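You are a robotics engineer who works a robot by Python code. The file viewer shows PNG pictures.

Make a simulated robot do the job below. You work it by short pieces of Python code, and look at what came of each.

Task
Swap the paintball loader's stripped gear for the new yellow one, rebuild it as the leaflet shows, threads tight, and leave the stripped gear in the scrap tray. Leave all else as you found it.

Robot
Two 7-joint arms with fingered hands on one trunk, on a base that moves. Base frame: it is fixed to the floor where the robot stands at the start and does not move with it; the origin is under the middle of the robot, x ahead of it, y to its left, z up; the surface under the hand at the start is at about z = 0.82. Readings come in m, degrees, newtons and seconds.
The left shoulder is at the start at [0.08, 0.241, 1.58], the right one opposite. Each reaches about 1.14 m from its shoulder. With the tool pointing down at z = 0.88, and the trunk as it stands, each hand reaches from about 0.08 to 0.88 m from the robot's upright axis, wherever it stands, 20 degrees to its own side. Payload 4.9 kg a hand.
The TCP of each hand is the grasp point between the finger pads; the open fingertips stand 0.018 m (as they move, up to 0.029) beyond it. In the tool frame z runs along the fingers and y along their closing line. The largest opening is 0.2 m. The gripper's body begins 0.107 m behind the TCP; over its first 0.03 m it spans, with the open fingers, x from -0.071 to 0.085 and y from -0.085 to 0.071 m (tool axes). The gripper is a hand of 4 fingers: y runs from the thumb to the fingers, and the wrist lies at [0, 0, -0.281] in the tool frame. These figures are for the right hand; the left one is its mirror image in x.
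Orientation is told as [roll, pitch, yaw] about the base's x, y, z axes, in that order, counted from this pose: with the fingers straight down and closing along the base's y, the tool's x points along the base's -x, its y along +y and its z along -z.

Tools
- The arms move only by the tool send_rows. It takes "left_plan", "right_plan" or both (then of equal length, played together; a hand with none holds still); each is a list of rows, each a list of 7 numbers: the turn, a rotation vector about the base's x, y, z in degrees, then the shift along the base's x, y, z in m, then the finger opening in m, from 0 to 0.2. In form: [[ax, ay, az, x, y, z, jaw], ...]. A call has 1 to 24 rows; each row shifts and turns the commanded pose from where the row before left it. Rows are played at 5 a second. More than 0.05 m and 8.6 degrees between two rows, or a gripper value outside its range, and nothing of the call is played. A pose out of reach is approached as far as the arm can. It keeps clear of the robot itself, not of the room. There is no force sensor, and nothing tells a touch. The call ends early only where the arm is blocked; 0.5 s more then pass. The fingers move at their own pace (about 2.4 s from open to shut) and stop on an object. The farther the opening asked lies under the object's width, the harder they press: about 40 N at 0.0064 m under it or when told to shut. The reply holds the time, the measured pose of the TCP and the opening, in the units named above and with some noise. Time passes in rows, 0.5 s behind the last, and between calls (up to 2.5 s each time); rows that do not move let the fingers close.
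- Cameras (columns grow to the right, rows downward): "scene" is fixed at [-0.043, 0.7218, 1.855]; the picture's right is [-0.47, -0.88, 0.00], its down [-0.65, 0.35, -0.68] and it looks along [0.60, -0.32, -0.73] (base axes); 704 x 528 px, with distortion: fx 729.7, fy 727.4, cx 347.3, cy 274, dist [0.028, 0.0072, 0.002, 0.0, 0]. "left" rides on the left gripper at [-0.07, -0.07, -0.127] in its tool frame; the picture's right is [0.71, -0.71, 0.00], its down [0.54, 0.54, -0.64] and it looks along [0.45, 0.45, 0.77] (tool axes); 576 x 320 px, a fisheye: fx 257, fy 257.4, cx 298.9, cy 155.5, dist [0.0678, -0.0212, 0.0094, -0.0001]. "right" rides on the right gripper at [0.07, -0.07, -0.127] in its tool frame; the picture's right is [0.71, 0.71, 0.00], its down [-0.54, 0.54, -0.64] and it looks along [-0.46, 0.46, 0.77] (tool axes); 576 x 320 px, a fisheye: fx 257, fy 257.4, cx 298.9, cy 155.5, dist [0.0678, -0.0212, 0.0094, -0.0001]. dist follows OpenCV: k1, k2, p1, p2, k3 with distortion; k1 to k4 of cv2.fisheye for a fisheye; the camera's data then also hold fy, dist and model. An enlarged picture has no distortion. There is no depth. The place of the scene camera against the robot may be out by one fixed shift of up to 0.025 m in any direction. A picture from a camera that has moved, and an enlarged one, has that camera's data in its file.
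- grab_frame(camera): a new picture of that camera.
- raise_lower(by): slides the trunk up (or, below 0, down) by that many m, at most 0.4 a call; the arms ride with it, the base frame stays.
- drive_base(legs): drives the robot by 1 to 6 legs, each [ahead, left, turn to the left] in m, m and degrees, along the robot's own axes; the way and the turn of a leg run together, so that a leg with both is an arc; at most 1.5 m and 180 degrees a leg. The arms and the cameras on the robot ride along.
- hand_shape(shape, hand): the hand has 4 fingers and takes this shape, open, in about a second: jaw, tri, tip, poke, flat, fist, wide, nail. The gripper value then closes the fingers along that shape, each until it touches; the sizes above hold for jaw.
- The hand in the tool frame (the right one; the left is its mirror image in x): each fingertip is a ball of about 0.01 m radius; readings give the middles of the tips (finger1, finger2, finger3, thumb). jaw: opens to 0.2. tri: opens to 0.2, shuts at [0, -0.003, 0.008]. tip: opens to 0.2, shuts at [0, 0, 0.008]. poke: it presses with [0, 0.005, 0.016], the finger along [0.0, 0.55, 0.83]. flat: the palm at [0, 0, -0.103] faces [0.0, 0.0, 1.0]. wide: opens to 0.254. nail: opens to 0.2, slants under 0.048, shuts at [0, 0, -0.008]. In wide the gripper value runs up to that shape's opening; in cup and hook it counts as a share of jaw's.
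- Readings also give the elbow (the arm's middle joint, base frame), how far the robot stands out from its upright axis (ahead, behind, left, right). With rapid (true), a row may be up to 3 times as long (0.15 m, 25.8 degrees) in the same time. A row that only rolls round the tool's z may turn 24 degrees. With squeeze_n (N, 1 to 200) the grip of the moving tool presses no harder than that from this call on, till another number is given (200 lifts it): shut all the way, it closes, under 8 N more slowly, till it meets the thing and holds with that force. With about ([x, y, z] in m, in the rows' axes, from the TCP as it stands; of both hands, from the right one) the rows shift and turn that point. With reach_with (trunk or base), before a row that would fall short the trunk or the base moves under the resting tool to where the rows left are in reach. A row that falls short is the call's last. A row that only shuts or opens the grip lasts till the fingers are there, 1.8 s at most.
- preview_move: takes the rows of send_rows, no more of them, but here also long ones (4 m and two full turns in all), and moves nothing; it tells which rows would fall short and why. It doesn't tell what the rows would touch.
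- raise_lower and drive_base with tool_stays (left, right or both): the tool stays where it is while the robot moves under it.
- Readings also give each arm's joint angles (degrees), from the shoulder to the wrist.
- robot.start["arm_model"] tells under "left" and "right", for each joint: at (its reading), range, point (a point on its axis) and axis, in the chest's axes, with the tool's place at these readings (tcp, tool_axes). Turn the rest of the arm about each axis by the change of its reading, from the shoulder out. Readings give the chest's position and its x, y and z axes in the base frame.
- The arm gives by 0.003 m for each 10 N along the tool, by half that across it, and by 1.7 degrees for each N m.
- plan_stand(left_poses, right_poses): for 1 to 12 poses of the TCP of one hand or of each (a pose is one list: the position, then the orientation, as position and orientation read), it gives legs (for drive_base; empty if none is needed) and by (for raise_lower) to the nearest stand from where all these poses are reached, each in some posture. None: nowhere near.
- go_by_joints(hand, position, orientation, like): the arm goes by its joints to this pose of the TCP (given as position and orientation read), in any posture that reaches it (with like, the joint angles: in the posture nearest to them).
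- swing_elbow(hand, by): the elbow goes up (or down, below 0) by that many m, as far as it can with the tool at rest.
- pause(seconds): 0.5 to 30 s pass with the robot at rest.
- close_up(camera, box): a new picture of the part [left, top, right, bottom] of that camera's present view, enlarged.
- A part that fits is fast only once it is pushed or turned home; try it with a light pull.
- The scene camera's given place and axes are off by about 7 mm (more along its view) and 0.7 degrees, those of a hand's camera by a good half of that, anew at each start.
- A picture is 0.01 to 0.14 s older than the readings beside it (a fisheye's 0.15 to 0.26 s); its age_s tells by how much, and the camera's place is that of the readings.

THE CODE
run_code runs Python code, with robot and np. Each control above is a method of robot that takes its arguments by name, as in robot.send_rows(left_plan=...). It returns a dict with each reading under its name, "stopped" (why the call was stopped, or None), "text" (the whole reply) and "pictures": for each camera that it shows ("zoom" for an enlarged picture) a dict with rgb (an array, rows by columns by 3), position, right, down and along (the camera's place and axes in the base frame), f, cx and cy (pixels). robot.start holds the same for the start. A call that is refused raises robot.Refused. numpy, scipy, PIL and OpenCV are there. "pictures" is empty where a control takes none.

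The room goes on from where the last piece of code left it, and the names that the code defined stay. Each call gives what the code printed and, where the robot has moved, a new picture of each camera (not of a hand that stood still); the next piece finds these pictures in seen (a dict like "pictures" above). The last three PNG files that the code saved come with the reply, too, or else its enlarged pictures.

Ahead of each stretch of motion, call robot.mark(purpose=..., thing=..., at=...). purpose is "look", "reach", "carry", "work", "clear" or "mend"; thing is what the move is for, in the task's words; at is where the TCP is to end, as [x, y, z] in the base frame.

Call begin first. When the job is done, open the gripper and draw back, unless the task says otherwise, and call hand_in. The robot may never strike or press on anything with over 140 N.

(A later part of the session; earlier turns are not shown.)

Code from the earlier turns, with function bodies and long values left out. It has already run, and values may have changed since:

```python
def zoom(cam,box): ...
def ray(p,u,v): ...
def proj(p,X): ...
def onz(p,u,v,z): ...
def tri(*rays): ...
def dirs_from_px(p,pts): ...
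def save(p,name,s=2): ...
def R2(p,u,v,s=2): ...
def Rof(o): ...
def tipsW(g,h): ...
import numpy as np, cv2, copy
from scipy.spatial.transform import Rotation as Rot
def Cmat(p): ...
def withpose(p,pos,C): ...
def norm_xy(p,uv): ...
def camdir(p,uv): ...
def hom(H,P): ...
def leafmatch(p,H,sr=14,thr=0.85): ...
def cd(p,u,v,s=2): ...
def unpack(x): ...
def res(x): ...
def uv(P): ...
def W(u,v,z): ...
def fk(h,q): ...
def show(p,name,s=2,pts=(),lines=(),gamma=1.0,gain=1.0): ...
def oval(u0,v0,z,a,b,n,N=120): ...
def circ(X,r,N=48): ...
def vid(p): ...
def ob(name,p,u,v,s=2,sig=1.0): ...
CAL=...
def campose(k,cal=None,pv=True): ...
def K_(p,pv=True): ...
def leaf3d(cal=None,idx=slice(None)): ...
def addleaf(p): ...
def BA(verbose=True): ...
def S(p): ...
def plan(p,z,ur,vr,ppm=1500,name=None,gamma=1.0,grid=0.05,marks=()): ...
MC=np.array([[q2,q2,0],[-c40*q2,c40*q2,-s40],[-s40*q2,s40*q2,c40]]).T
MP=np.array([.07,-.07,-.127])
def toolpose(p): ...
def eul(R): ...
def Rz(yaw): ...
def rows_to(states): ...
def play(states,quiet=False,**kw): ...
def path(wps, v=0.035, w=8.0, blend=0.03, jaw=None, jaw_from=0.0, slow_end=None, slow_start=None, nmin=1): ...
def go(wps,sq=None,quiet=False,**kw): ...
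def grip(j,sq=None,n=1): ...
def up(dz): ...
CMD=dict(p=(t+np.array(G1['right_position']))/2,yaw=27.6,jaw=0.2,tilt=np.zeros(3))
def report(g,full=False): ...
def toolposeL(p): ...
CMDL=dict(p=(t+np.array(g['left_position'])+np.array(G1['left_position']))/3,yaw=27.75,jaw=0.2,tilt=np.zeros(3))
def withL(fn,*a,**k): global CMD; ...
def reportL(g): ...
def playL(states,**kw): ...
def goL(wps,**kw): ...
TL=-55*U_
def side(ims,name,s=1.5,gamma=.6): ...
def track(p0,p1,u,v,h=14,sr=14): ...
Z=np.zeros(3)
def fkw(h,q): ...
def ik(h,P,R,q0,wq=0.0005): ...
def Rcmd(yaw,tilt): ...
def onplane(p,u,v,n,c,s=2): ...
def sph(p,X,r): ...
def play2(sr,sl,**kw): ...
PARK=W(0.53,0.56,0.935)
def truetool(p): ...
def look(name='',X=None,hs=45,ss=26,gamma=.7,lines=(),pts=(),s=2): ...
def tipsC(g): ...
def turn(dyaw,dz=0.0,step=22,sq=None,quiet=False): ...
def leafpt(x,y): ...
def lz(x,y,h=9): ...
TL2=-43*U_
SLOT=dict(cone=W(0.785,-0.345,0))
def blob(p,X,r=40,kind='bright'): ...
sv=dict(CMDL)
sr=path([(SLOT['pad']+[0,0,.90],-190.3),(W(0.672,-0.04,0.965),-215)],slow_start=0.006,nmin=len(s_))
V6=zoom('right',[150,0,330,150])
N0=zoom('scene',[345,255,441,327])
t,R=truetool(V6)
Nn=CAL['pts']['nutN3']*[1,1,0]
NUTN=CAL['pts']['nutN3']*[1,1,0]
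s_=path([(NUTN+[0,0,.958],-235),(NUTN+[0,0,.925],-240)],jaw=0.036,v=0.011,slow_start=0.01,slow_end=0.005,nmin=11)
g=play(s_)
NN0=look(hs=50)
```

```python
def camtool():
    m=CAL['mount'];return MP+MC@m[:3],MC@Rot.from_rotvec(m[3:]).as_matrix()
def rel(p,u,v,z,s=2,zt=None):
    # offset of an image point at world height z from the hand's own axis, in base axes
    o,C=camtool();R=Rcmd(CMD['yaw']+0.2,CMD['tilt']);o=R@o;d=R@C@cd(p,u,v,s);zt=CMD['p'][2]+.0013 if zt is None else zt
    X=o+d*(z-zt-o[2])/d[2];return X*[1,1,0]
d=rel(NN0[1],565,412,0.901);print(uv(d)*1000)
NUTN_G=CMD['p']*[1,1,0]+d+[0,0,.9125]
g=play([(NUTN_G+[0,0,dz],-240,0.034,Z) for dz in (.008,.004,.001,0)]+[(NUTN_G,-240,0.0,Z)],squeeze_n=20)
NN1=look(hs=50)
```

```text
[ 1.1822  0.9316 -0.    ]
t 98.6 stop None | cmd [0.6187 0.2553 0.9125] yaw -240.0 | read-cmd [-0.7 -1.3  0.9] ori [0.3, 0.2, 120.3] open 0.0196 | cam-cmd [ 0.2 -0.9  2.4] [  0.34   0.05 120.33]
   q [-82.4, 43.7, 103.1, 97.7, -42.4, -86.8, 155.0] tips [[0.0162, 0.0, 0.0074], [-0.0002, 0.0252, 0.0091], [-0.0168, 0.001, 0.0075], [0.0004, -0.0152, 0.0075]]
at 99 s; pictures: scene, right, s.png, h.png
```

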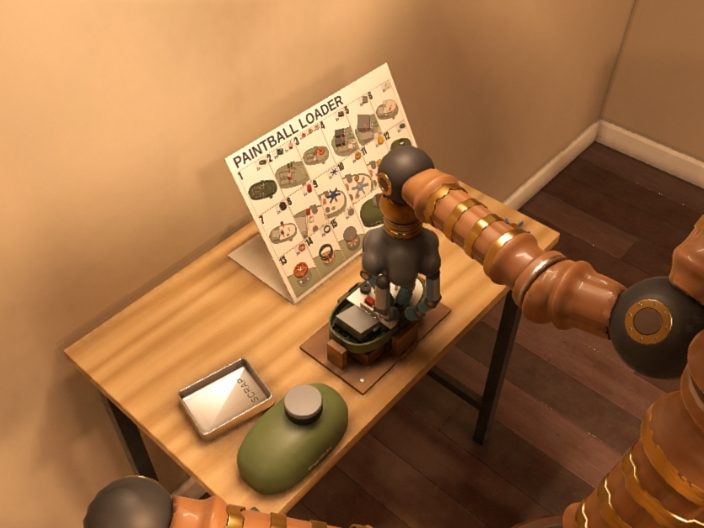

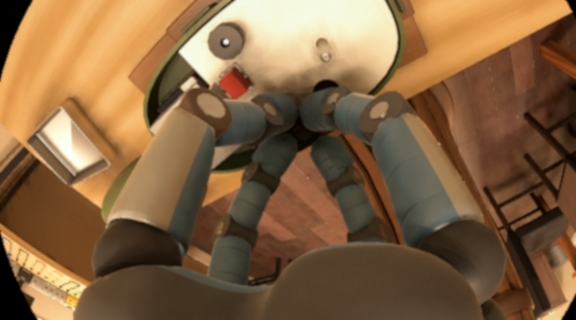

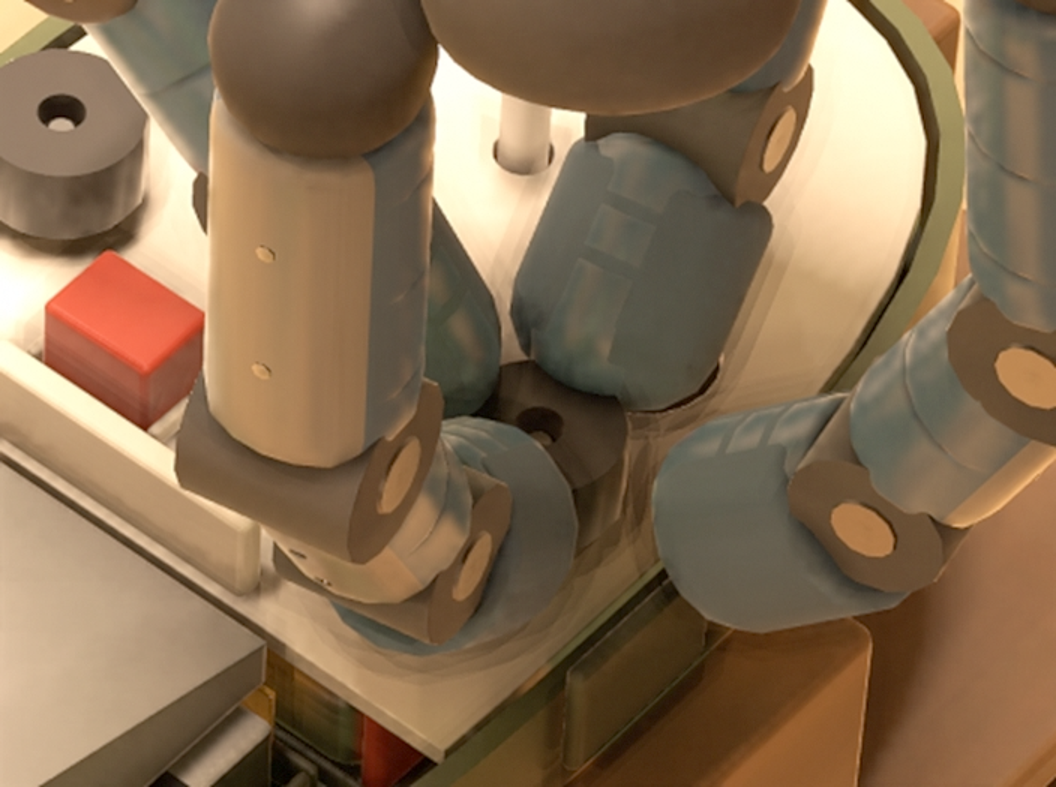

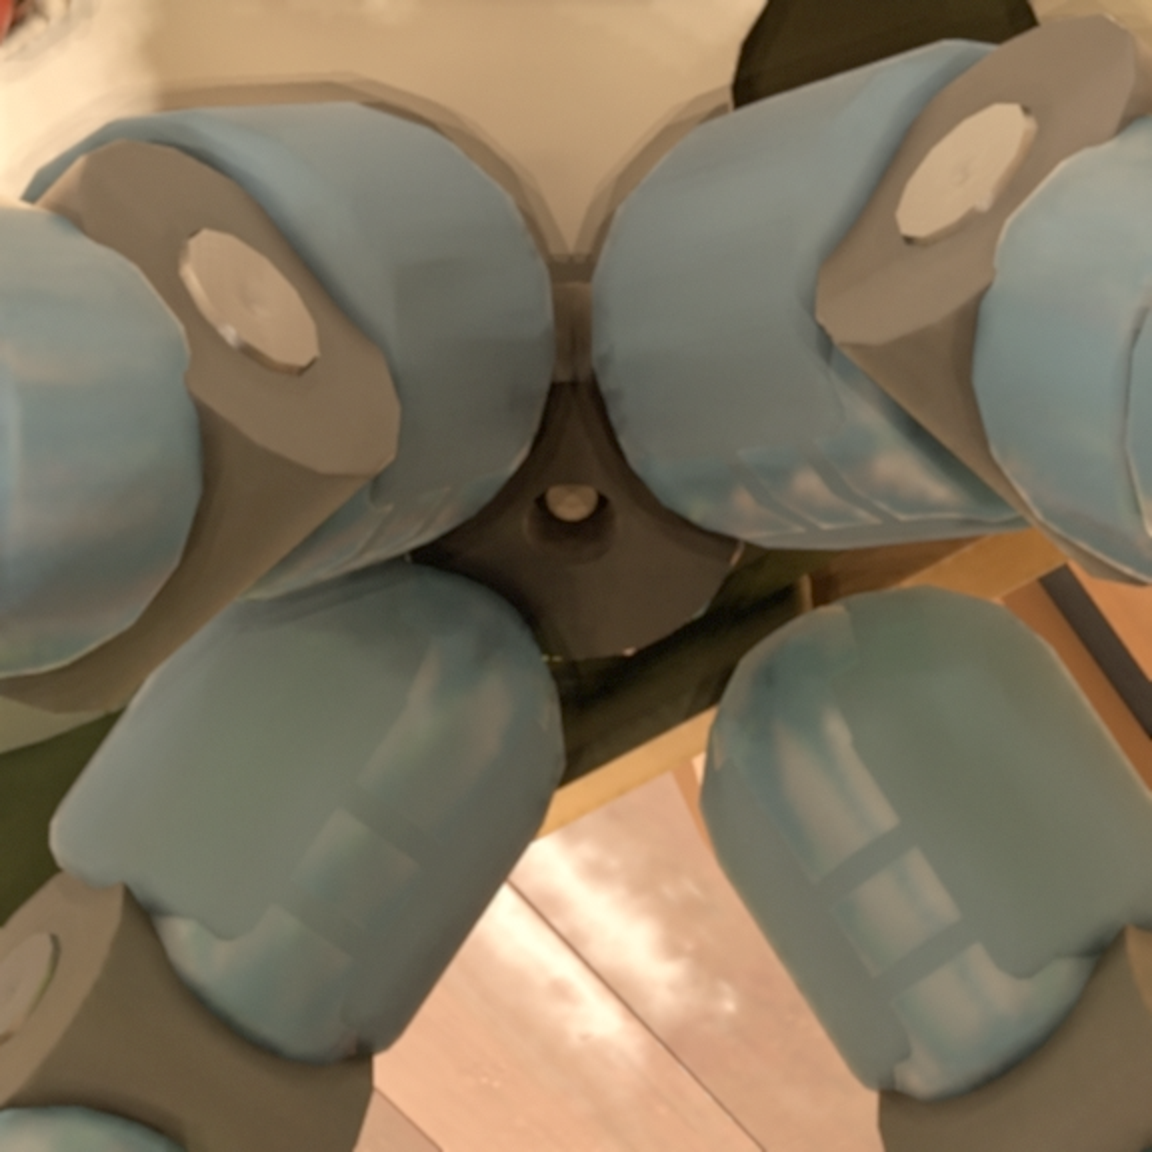

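```python
robot.mark(purpose='work',thing='near thumb nut, unscrewed',at=list(NUTN_G))
g=turn(40,0.0012,step=10,sq=25)
NN2=look(hs=50)
```

```text
t 99.8 stop None | cmd [0.6187 0.2553 0.9137] yaw -200.0 | read-cmd [ 0.1 -0.2  3. ] ori [0.1, 0.3, 160.2] open 0.0196 | cam-cmd [-0.3 -1.4  4.6] [  0.09   0.31 160.18]
   q [-85.1, 34.4, 95.9, 98.1, -34.3, -93.1, 123.2] tips [[0.0119, 0.0013, 0.0057], [-0.0008, 0.0082, -0.0004], [-0.0132, 0.0002, 0.0042], [0.0006, -0.0088, 0.0011]]
at 100 s; pictures: scene, right, s.png, h.png
```

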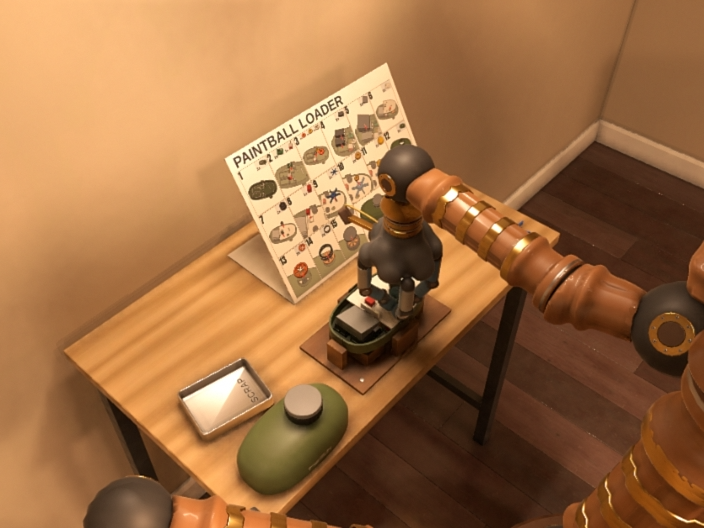

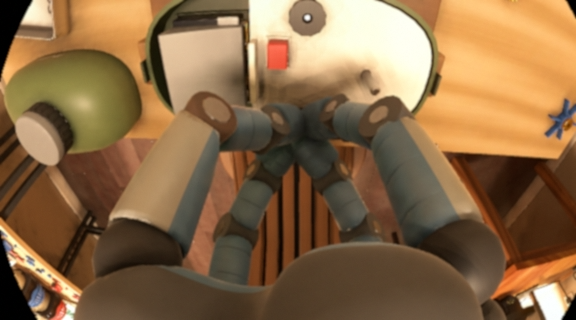

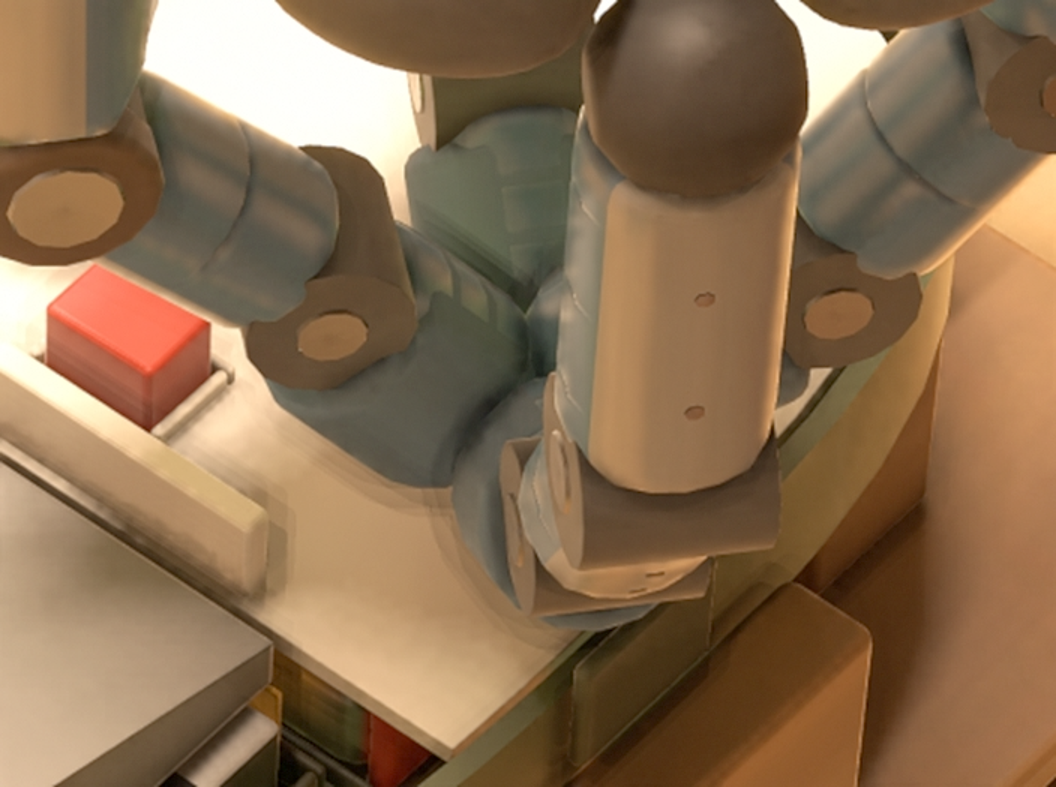

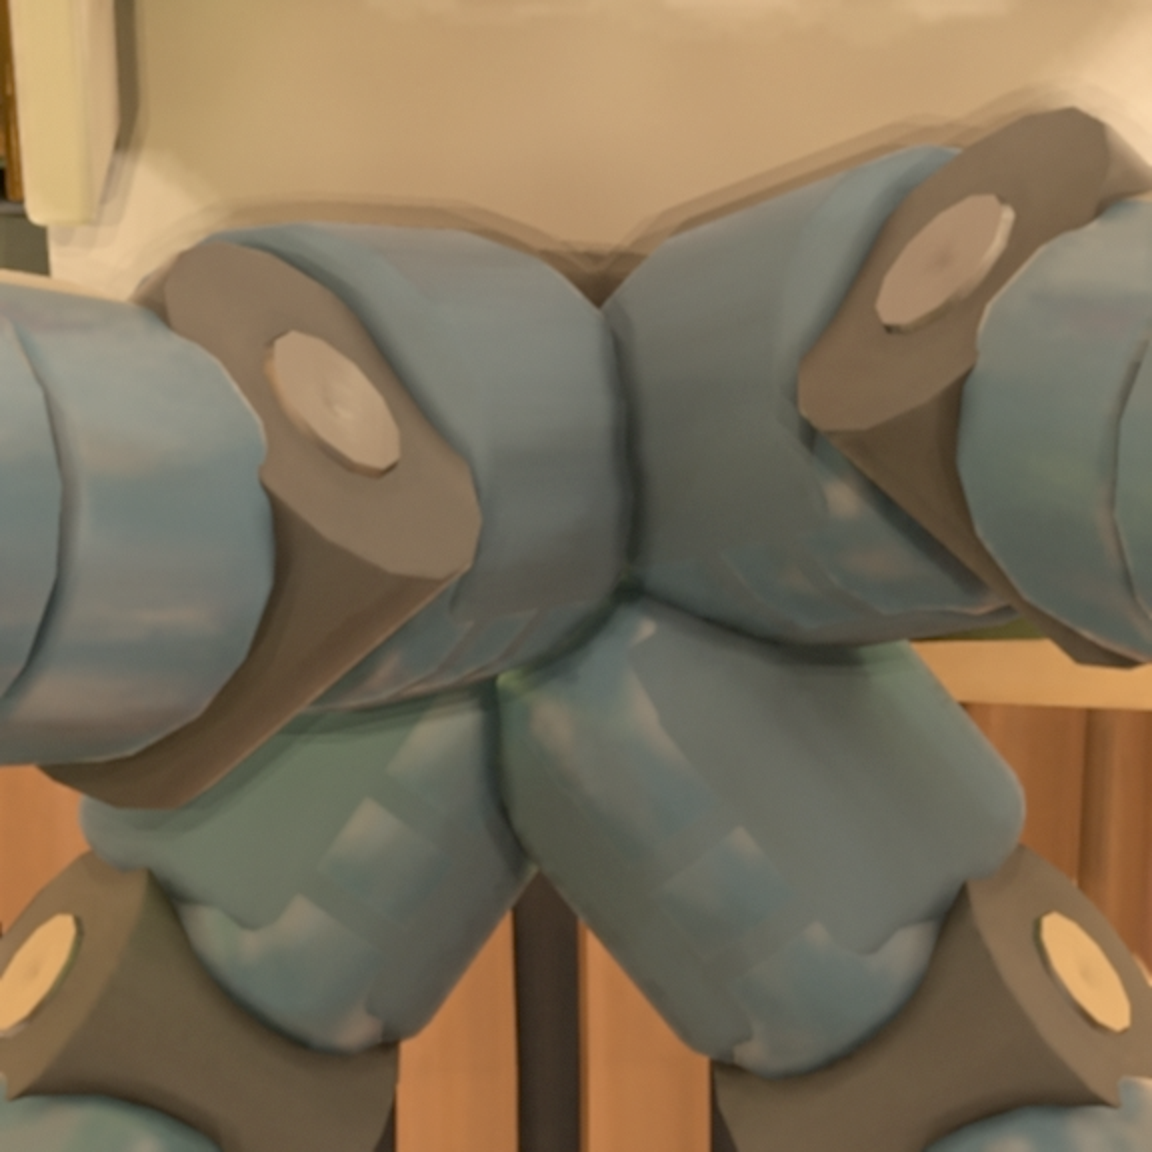

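```python
robot.mark(purpose='mend',thing='near thumb nut, gripped anew',at=list(NUTN_G-[0,0,.003]))
g=play([(CMD['p']+[0,0,.002],-200,0.034,Z),(CMD['p']+[0,0,.002],-200,0.034,Z),(CMD['p']+[0,0,.002],-215,0.034,Z),(CMD['p']+[0,0,.002],-230,0.034,Z)])
NN3=look(hs=50)
B=zoom('right',[275,100,323,148]);show(B,'a.png',gamma=.45)
```

```text
t 101.1 stop None | cmd [0.6187 0.2553 0.9157] yaw -230.0 | read-cmd [-1.1 -1.6  0.9] ori [0.0, -0.2, 130.0] open 0.0343 | cam-cmd [ 1.4 -0.8  2.3] [ -0.16  -0.08 129.93]
   q [-83.4, 41.4, 101.5, 98.5, -40.0, -88.7, 146.9] tips [[0.0272, -0.0002, 0.0078], [-0.0003, 0.0272, 0.0087], [-0.026, 0.0, 0.0079], [0.0, -0.0271, 0.0073]]
at 101 s; pictures: scene, right, s.png, h.png, a.png
```

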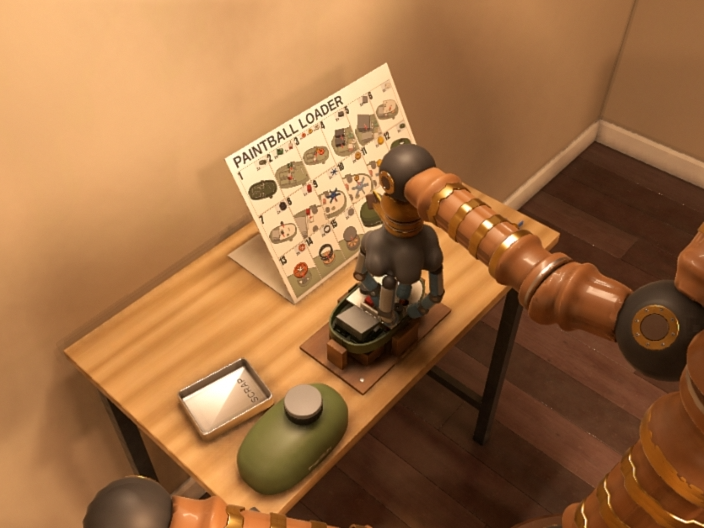

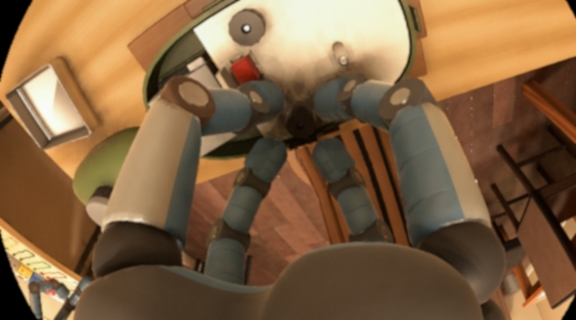

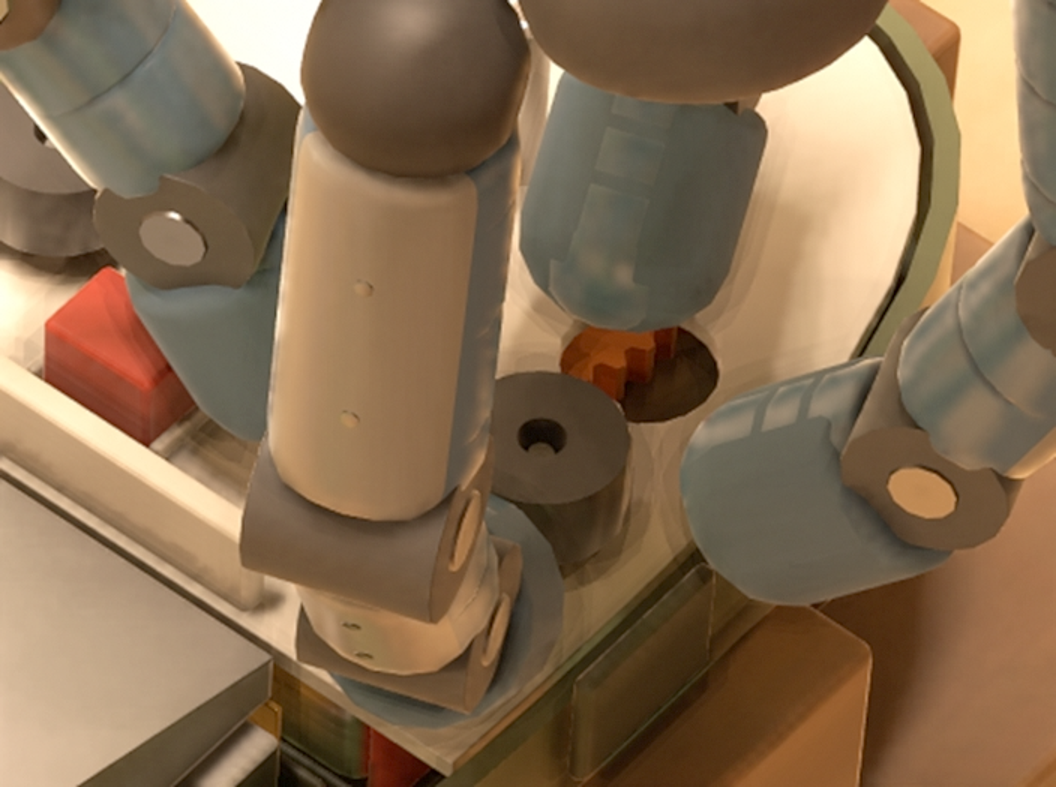

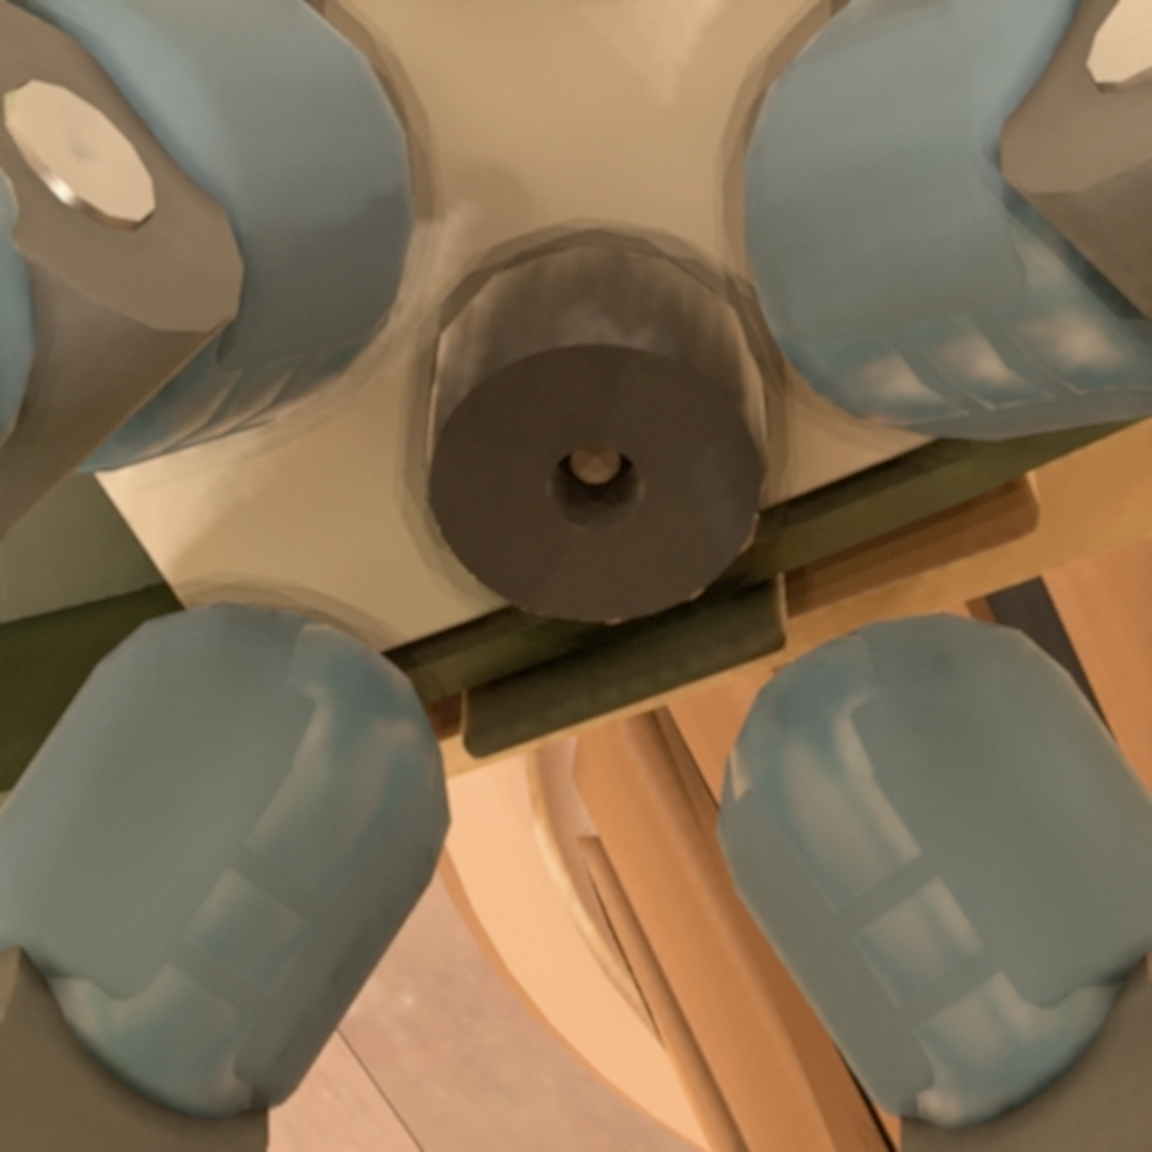

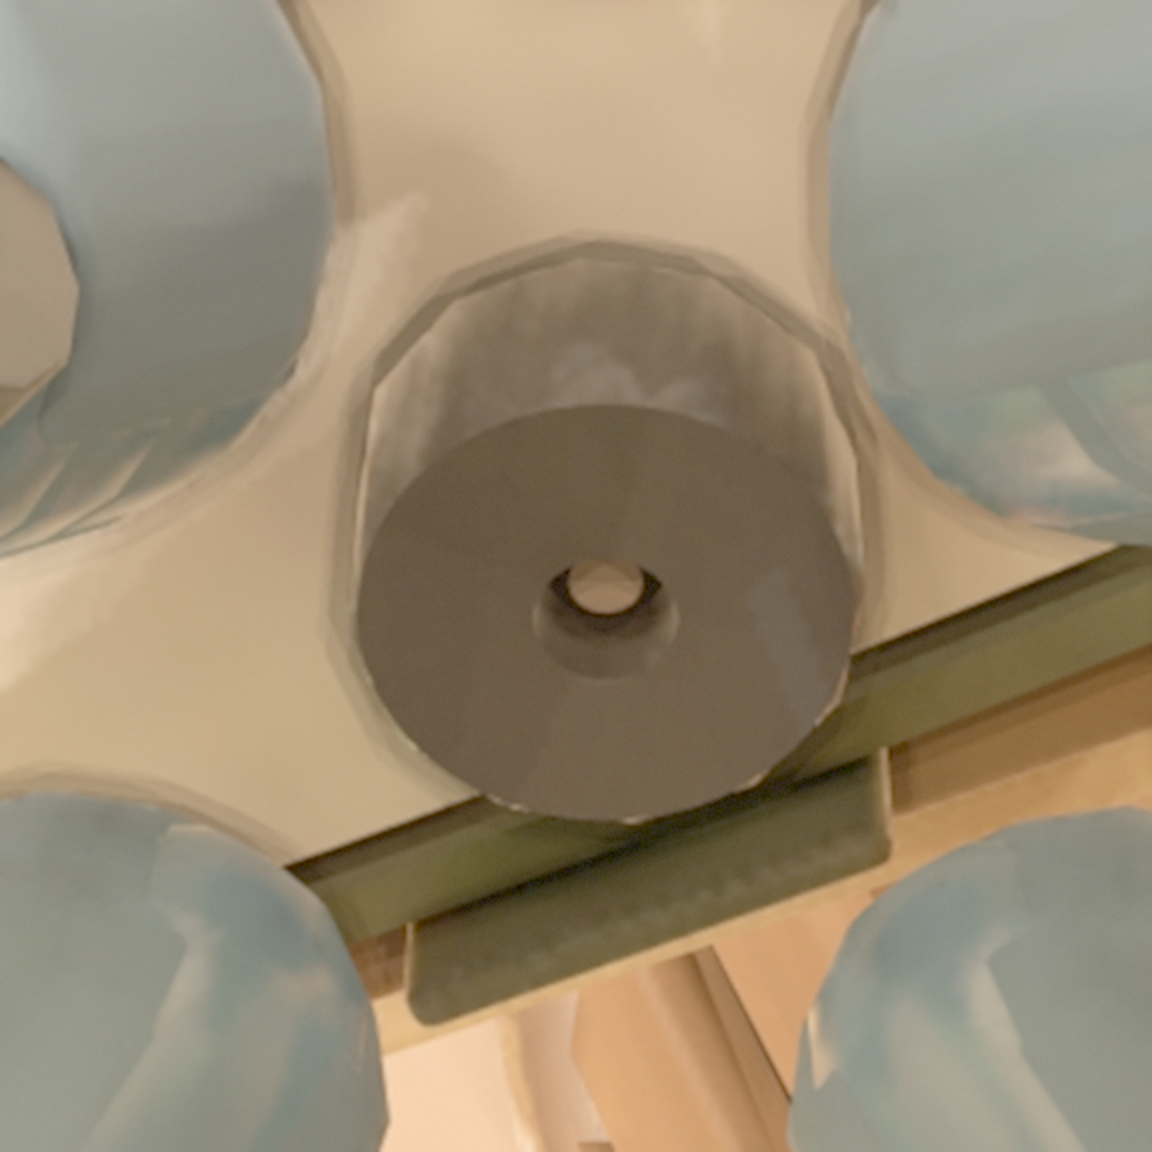

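```python
d=rel(NN3[1],597,485,0.901);print(uv(d)*1000)
NUTN_G=CMD['p']*[1,1,0]+d*0.8+[0,0,.9097]
g=play([(NUTN_G+[0,0,dz],-230,0.033,Z) for dz in (.002,0)]+[(NUTN_G,-230,0.008,Z)],squeeze_n=12)
NN4=look(hs=50)
```

```text
[ 0.906  -0.9881 -0.    ]
t 102.9 stop None | cmd [0.6197 0.2548 0.9097] yaw -230.0 | read-cmd [-1.6 -1.2 -0.6] ori [-0.1, -0.1, 130.3] open 0.0277 | cam-cmd [-1.9 -0.5  0.8] [ -0.15  -0.05 130.14]
   q [-83.2, 41.0, 101.7, 97.6, -39.8, -88.0, 147.0] tips [[0.0173, -0.0001, 0.0048], [0.0006, 0.0177, 0.0061], [-0.0189, 0.0001, 0.0054], [0.0001, -0.018, 0.0054]]
at 103 s; pictures: scene, right, s.png, h.png
```

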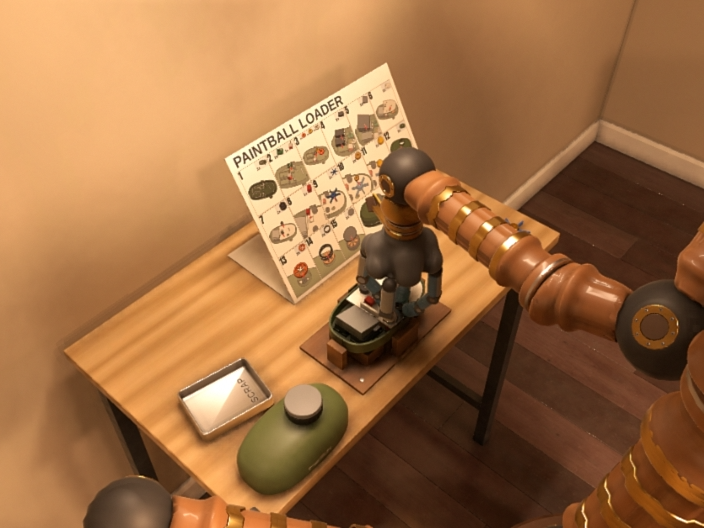

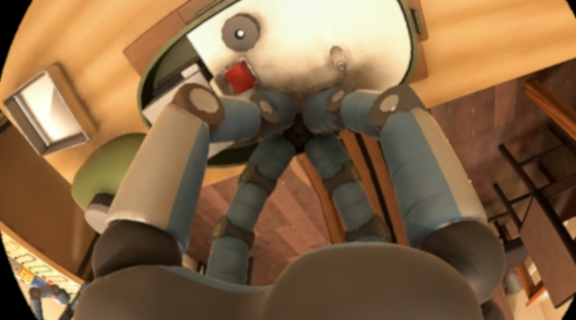

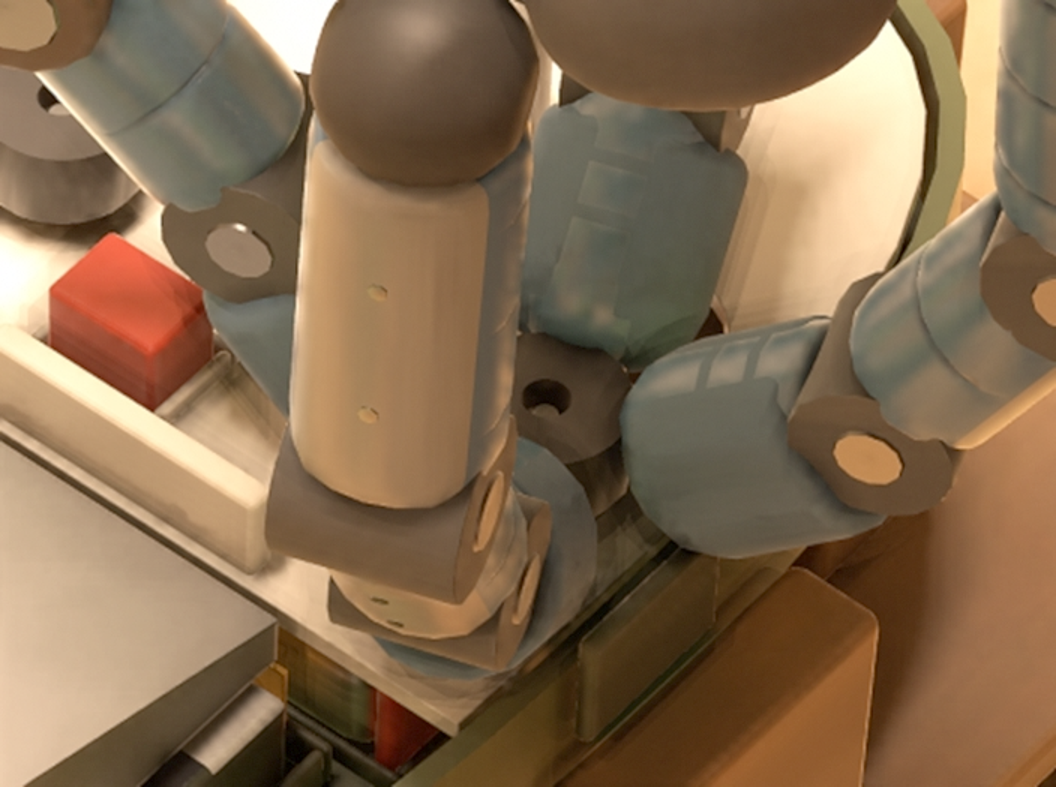

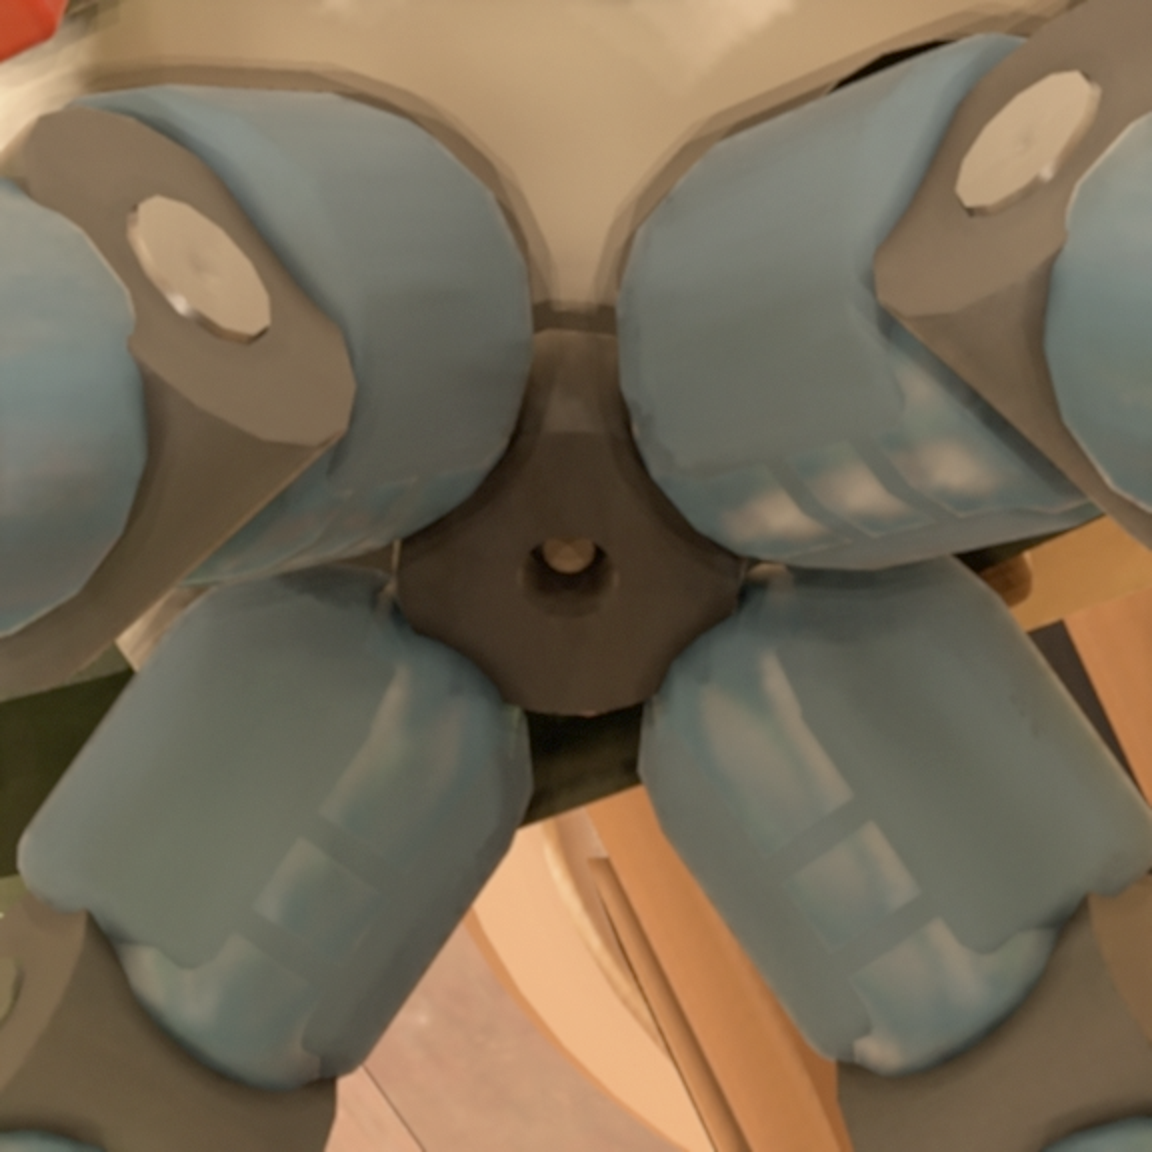

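```python
import inspect
A,B=look('0')
sc=robot.grab_frame(camera='scene')['pictures']['scene'];show(sc,'sc.png',s=1.5,gamma=.8)
g=robot.pause(seconds=0.5) if False else None
```

```text
at 103 s; pictures: s0.png, h0.png, sc.png
```

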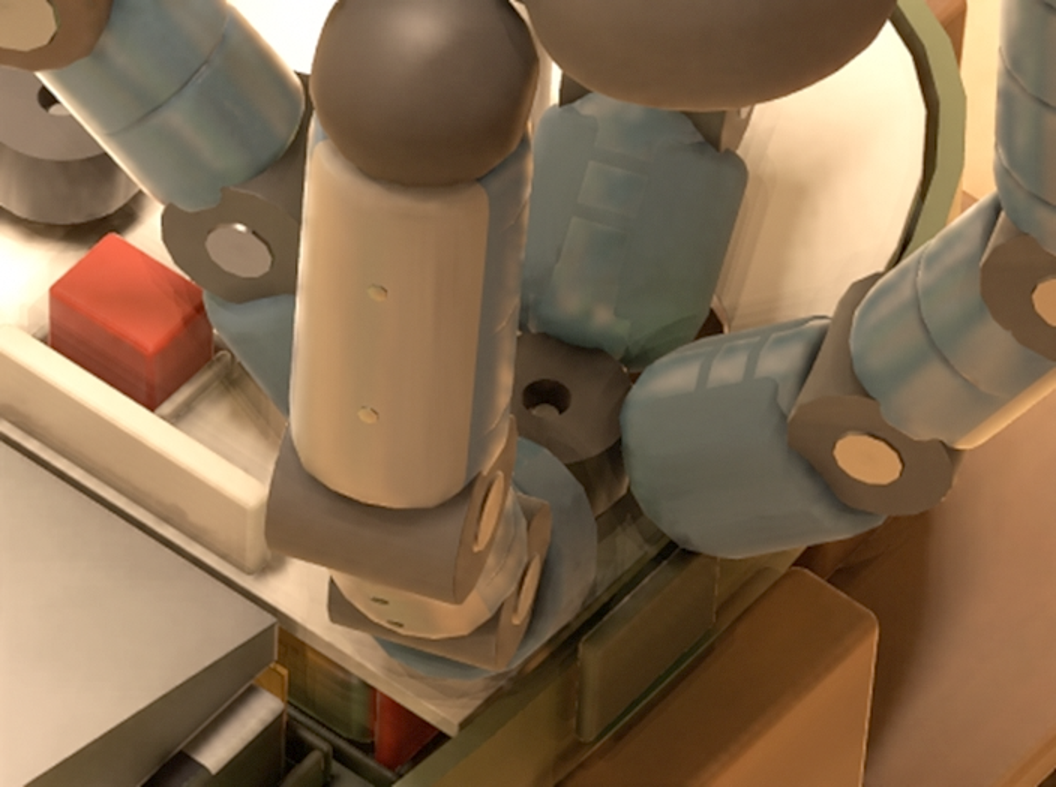

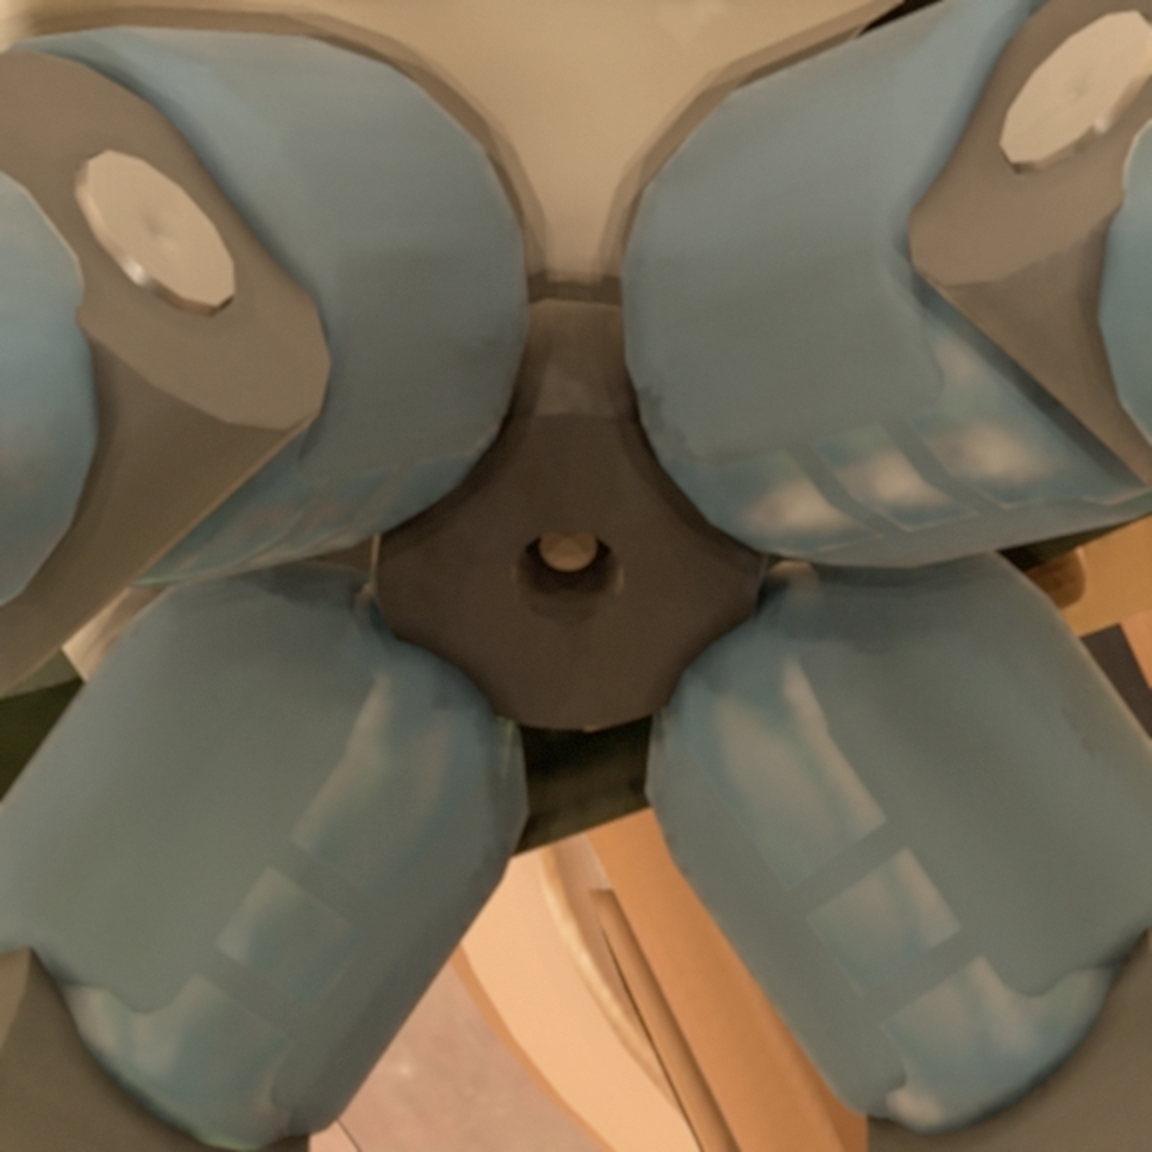

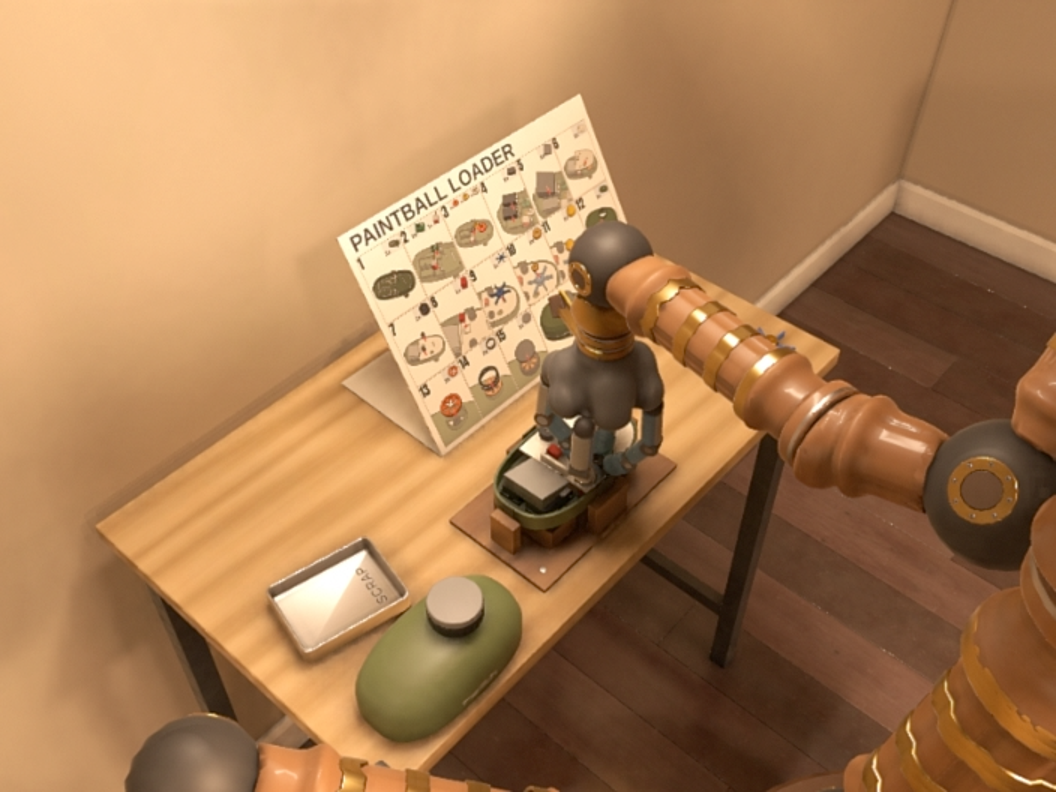

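```python
robot.mark(purpose='work',thing='near thumb nut',at=[float(x) for x in CMD['p']+[0,0,.0005]])
g=turn(90,dz=0.0005,step=18,quiet=True);report(g)
A1,B1=look('1')
```

```text
t 104.5 stop None | cmd [0.6197 0.2548 0.9102] yaw -140.0 | read-cmd [-2.3 -0.7  1. ] ori [0.3, -0.1, -139.6] open 0.0269 | cam-cmd [-1.  -2.1  0.1] [   0.18   -0.06 -139.52]
   q [-84.6, 19.9, 82.1, 97.5, -20.1, -99.6, 76.7] tips [[0.017, 0.0004, 0.0048], [0.0008, 0.0164, 0.0049], [-0.0173, -0.0001, 0.0046], [0.0, -0.0176, 0.0057]]
at 105 s; pictures: scene, right, s1.png, h1.png
```

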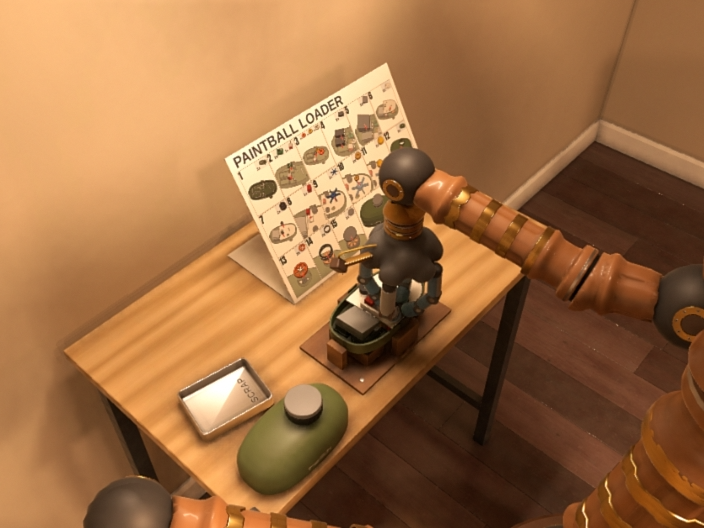

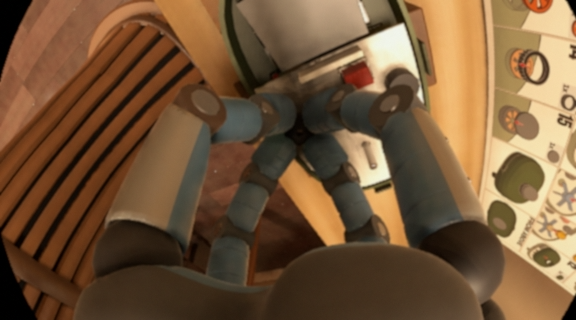

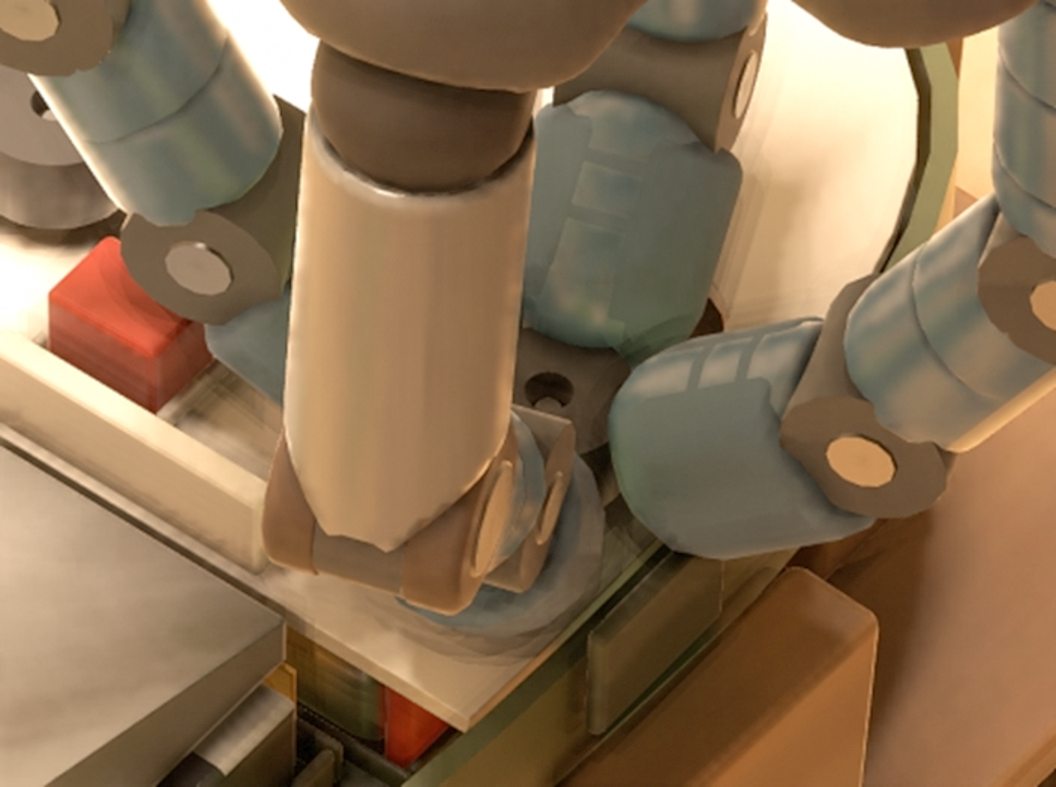

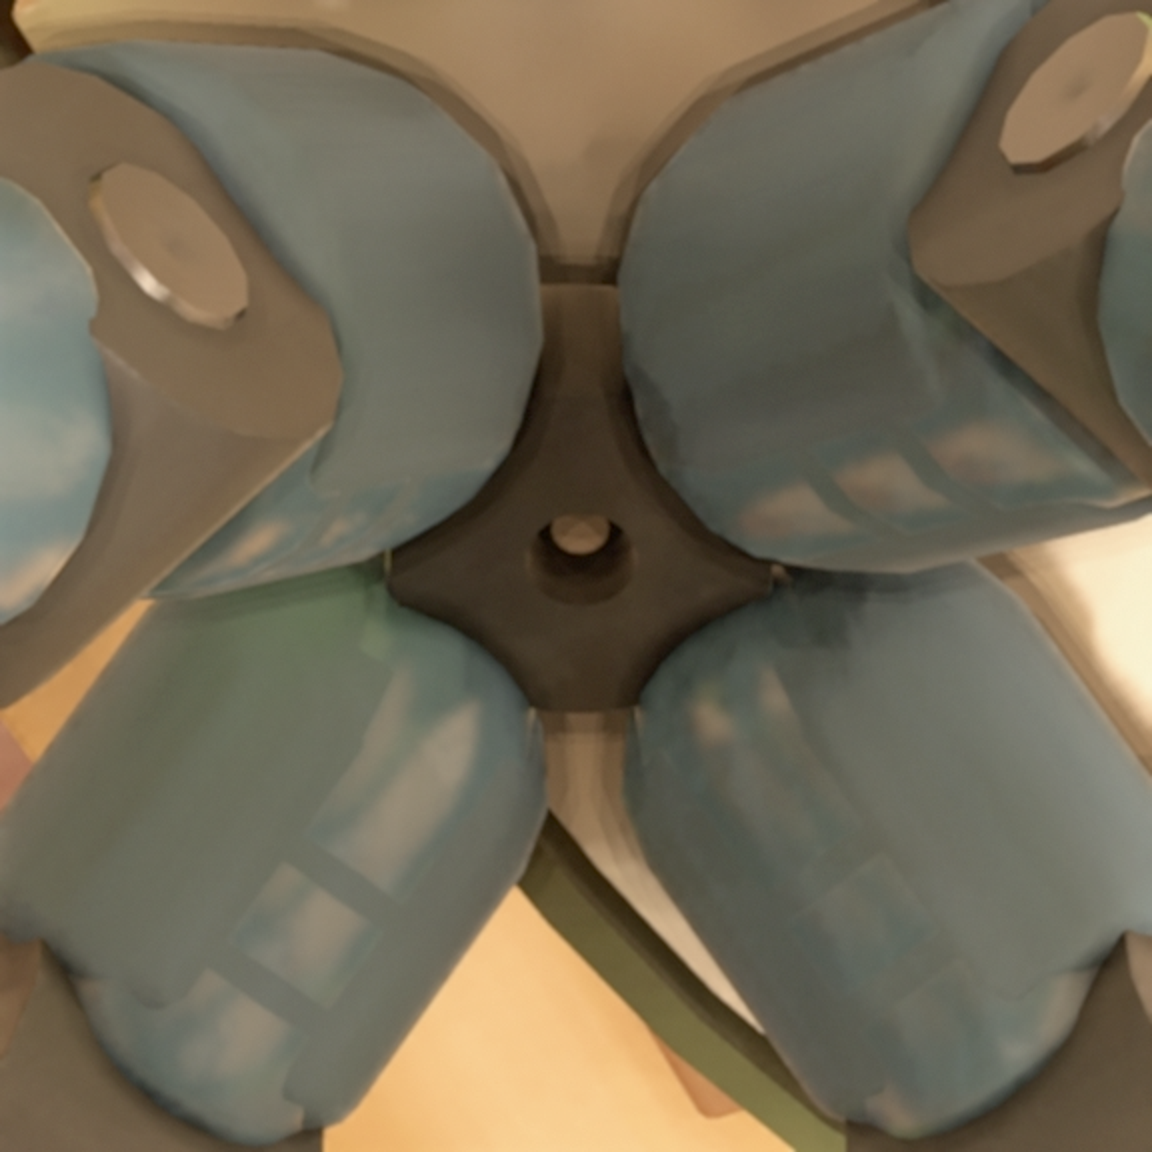

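```python
def nutpic(name,hs=20,cy=133,gain=2.2):
    B=zoom('right',[299-hs,cy-hs,299+hs,cy+hs]);show(K_(B),name,s=1.5,gamma=.8,gain=gain);return B
N1=nutpic('n1.png')
g=turn(105,dz=0.0,step=21,quiet=True);report(g)
N2=nutpic('n2.png')
A2=zoom('scene',[360,282,424,330]);show(S(A2),'s2.png',s=1.5,gamma=.7)
```

```text
t 106.6 stop None | cmd [0.6197 0.2548 0.9102] yaw -35.0 | read-cmd [-1.5 -0.2  0.8] ori [-0.3, -0.2, -34.8] open 0.0278 | cam-cmd [ 1.1 -0.2  2. ] [ -0.13  -0.08 -34.82]
   q [-70.3, 10.1, 58.3, 97.4, -8.9, -102.7, -17.0] tips [[0.0182, -0.001, 0.0056], [0.0029, 0.0166, 0.0047], [-0.0163, 0.0016, 0.006], [0.0004, -0.0178, 0.0049]]
at 107 s; pictures: scene, right, n1.png, n2.png, s2.png
```

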